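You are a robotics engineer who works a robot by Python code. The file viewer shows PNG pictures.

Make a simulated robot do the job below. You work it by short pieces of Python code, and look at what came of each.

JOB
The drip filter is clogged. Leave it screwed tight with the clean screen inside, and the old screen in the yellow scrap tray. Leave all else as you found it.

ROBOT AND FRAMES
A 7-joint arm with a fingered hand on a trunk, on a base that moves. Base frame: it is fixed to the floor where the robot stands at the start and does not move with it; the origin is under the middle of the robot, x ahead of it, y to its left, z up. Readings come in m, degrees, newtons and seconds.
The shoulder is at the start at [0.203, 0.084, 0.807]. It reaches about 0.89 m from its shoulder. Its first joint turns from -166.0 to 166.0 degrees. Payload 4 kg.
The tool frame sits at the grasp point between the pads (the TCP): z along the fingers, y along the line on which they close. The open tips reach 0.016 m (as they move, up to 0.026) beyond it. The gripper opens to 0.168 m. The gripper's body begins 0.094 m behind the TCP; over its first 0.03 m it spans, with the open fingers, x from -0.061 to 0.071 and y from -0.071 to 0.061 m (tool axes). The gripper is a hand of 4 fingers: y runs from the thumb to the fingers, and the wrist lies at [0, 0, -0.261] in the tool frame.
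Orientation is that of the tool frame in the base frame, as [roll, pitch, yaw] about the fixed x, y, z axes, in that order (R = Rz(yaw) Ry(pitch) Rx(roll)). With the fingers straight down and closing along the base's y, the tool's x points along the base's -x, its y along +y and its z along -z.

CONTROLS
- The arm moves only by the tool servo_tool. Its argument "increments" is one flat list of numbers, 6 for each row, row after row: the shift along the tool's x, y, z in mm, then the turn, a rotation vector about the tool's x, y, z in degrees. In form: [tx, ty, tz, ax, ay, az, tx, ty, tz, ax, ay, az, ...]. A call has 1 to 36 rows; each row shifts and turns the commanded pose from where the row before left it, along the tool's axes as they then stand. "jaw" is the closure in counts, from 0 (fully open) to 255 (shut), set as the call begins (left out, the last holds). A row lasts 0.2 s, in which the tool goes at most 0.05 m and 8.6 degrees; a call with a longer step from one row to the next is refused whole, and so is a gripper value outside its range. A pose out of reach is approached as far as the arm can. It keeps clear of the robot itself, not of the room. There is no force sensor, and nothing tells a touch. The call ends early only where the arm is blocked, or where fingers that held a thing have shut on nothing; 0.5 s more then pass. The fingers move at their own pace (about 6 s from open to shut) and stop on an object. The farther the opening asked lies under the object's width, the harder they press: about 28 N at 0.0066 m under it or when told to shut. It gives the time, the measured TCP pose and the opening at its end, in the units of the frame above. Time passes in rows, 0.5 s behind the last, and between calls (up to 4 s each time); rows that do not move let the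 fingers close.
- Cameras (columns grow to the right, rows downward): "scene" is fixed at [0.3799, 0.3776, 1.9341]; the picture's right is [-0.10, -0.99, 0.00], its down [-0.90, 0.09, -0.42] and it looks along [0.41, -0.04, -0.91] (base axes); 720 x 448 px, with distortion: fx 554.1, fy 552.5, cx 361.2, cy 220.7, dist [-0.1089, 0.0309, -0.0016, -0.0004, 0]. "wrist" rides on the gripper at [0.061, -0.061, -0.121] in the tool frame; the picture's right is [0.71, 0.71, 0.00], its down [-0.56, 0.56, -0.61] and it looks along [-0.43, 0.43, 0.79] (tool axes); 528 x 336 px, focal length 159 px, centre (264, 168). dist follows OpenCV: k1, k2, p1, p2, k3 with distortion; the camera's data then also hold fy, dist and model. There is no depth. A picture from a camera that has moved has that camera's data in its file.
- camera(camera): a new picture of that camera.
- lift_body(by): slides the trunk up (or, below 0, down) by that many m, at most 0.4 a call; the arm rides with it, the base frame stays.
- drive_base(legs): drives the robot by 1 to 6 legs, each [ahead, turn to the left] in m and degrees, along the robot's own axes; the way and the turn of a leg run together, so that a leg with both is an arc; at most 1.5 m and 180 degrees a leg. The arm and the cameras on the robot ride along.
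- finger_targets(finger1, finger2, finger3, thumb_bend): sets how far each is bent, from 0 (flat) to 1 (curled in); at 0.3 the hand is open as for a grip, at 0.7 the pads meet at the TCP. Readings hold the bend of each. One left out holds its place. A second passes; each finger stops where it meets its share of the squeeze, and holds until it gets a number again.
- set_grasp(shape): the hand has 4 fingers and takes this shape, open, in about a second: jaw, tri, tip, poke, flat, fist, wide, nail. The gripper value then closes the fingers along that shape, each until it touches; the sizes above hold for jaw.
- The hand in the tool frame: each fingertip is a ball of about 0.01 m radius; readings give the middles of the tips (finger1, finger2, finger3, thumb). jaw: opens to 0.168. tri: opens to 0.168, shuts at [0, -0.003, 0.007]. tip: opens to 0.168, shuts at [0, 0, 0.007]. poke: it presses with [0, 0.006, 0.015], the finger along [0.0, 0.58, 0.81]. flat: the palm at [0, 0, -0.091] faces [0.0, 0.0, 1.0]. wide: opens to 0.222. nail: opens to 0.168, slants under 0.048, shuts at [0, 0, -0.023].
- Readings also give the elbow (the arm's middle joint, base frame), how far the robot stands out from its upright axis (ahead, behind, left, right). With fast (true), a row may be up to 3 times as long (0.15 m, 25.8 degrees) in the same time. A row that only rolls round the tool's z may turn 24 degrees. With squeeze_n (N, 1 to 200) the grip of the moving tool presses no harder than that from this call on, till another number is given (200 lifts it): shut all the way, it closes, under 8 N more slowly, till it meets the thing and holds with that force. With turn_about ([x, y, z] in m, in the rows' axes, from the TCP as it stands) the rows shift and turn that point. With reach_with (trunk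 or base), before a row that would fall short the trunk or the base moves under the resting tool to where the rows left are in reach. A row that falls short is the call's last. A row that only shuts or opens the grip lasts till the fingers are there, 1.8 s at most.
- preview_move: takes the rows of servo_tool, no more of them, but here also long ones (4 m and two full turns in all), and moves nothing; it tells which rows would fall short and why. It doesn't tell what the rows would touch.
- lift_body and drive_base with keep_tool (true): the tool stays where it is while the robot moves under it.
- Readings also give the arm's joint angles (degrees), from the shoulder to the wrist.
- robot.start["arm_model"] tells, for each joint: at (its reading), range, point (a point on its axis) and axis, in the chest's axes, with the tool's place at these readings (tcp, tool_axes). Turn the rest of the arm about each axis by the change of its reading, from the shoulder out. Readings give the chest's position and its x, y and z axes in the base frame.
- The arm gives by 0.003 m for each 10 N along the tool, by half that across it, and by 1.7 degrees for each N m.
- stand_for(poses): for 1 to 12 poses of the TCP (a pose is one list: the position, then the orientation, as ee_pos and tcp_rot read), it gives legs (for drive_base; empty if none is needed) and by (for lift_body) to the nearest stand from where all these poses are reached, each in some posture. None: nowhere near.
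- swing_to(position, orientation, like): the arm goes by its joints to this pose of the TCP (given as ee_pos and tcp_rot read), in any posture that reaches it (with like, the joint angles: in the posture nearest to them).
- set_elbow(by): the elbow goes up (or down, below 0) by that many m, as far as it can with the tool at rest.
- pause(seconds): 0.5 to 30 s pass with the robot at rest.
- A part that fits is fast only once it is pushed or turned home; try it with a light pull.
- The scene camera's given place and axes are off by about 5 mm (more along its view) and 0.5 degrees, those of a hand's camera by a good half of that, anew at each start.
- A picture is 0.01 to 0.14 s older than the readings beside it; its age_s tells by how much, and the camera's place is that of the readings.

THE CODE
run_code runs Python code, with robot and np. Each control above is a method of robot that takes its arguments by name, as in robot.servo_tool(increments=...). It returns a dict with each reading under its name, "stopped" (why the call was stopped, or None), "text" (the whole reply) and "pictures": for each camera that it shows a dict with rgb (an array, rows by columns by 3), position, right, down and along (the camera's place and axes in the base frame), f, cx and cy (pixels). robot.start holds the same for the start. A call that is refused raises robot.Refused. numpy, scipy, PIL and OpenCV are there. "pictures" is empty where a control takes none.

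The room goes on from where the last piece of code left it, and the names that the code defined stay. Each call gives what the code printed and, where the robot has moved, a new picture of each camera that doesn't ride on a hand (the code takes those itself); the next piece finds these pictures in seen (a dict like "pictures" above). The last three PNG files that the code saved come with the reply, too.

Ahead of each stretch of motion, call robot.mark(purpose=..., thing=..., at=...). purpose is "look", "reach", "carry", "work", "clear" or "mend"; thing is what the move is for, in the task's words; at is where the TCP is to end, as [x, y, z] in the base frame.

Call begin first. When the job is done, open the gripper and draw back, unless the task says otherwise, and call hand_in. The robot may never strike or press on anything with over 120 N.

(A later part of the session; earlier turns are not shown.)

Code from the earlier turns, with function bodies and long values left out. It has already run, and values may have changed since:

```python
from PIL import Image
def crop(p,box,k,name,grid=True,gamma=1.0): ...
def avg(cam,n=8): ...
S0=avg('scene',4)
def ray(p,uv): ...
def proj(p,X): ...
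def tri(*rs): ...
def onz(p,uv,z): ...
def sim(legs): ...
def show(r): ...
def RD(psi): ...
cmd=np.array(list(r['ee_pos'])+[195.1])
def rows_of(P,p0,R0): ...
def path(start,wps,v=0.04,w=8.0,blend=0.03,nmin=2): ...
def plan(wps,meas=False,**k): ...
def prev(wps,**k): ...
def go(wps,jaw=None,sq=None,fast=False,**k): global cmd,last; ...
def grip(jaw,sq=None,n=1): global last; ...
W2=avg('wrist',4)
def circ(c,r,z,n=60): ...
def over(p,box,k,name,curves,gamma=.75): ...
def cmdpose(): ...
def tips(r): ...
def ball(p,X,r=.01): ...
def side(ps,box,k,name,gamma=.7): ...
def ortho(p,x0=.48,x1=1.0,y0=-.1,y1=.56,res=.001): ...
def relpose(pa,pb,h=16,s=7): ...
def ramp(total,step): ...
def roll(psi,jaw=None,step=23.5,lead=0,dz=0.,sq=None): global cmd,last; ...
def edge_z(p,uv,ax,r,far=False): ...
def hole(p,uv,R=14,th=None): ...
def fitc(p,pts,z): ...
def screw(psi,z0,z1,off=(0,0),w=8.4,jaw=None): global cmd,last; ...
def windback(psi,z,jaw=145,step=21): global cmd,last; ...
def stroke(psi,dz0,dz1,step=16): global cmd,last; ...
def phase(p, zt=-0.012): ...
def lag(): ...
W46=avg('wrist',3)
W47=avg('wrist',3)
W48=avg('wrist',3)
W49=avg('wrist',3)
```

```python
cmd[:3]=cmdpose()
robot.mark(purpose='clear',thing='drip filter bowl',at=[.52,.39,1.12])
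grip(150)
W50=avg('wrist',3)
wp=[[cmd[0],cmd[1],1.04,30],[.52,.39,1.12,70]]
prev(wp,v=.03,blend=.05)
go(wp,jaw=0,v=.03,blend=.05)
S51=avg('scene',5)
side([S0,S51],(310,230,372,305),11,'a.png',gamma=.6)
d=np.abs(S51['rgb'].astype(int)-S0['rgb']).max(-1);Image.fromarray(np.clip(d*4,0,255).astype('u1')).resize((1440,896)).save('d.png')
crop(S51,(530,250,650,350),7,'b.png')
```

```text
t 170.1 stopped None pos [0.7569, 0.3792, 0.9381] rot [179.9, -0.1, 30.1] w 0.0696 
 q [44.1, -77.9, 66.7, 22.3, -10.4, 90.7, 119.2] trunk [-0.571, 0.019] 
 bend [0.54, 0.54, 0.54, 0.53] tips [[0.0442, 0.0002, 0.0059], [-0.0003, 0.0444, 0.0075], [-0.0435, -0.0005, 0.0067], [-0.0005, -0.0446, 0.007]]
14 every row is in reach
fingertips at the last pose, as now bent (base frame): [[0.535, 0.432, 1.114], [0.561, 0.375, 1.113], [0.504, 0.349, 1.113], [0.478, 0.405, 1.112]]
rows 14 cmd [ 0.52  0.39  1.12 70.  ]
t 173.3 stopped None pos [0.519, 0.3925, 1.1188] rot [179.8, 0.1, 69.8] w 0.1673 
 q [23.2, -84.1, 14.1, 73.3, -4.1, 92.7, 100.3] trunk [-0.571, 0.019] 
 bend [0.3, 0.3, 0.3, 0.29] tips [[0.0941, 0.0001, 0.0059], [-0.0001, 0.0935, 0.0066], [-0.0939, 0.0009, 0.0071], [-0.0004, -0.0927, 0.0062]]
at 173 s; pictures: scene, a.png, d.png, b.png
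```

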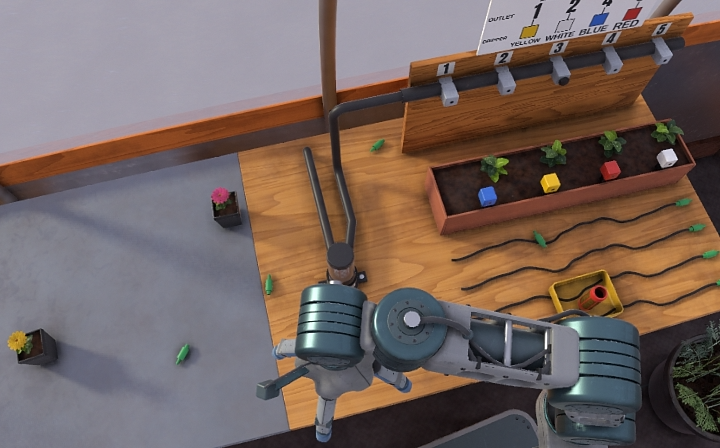

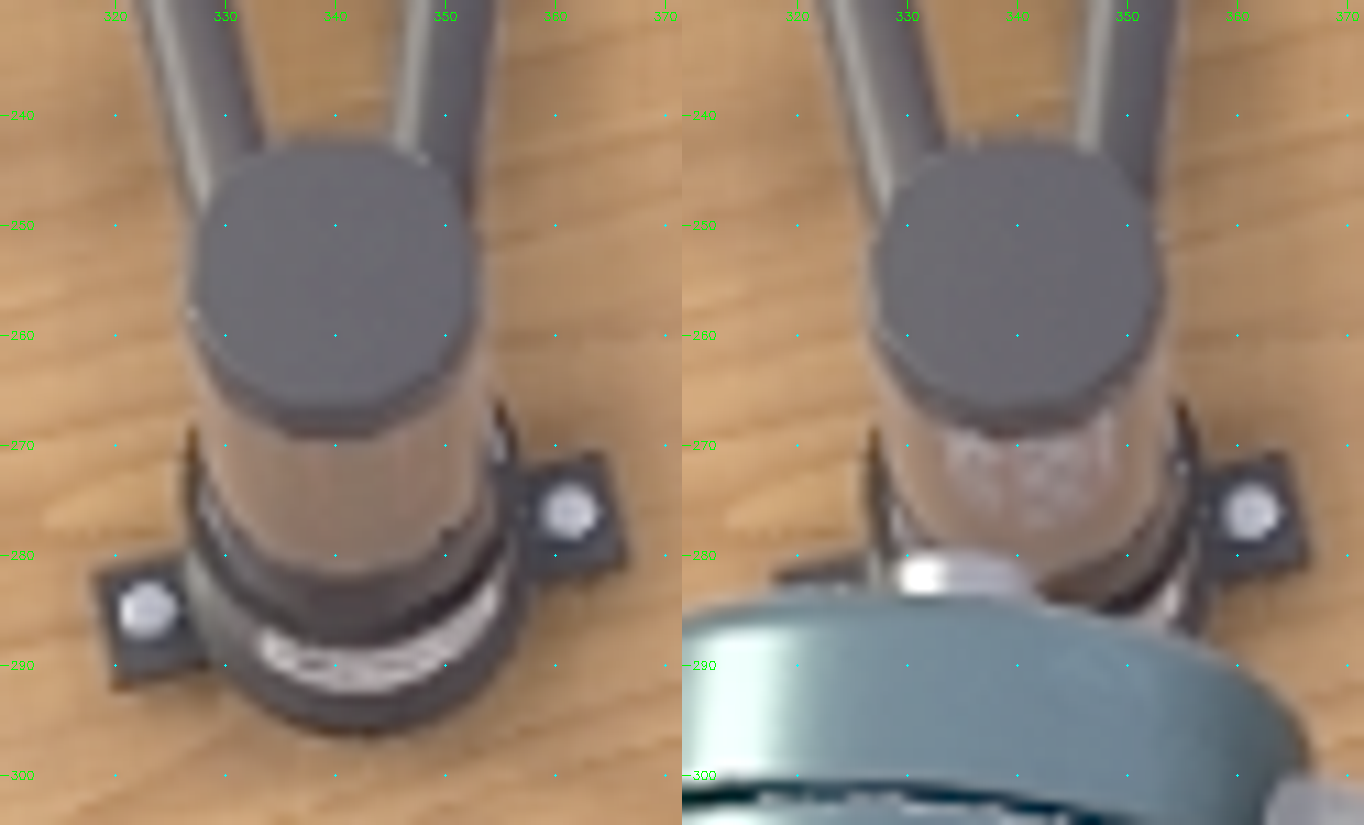

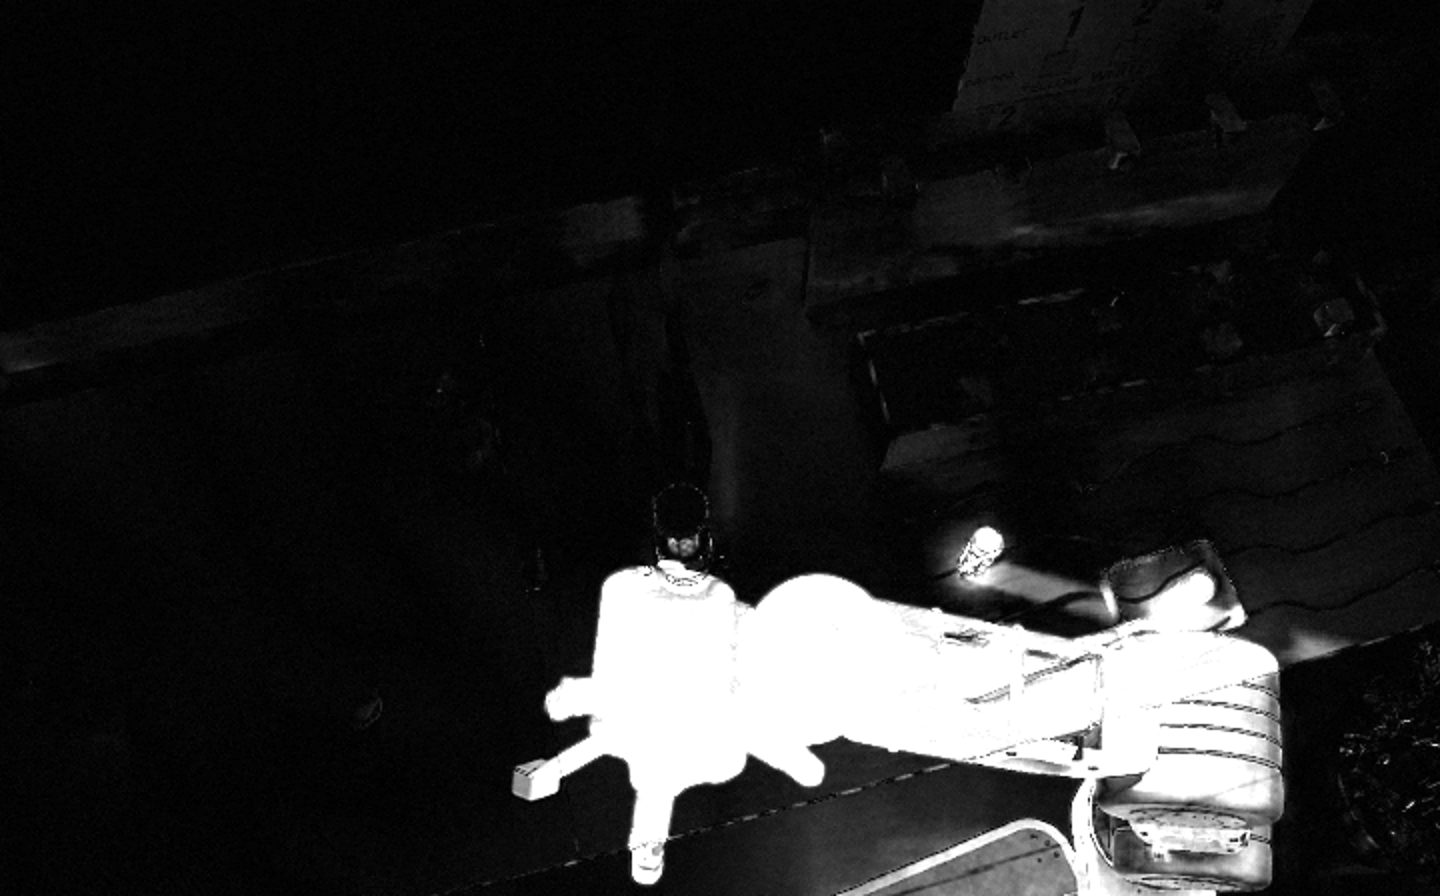

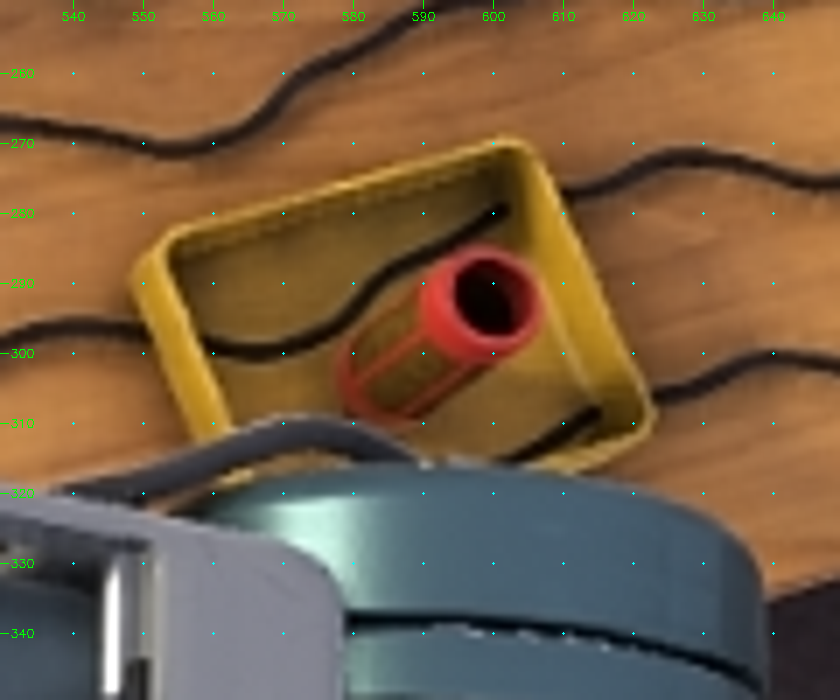

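Request:
hand_in()

```text
Handed in.
```

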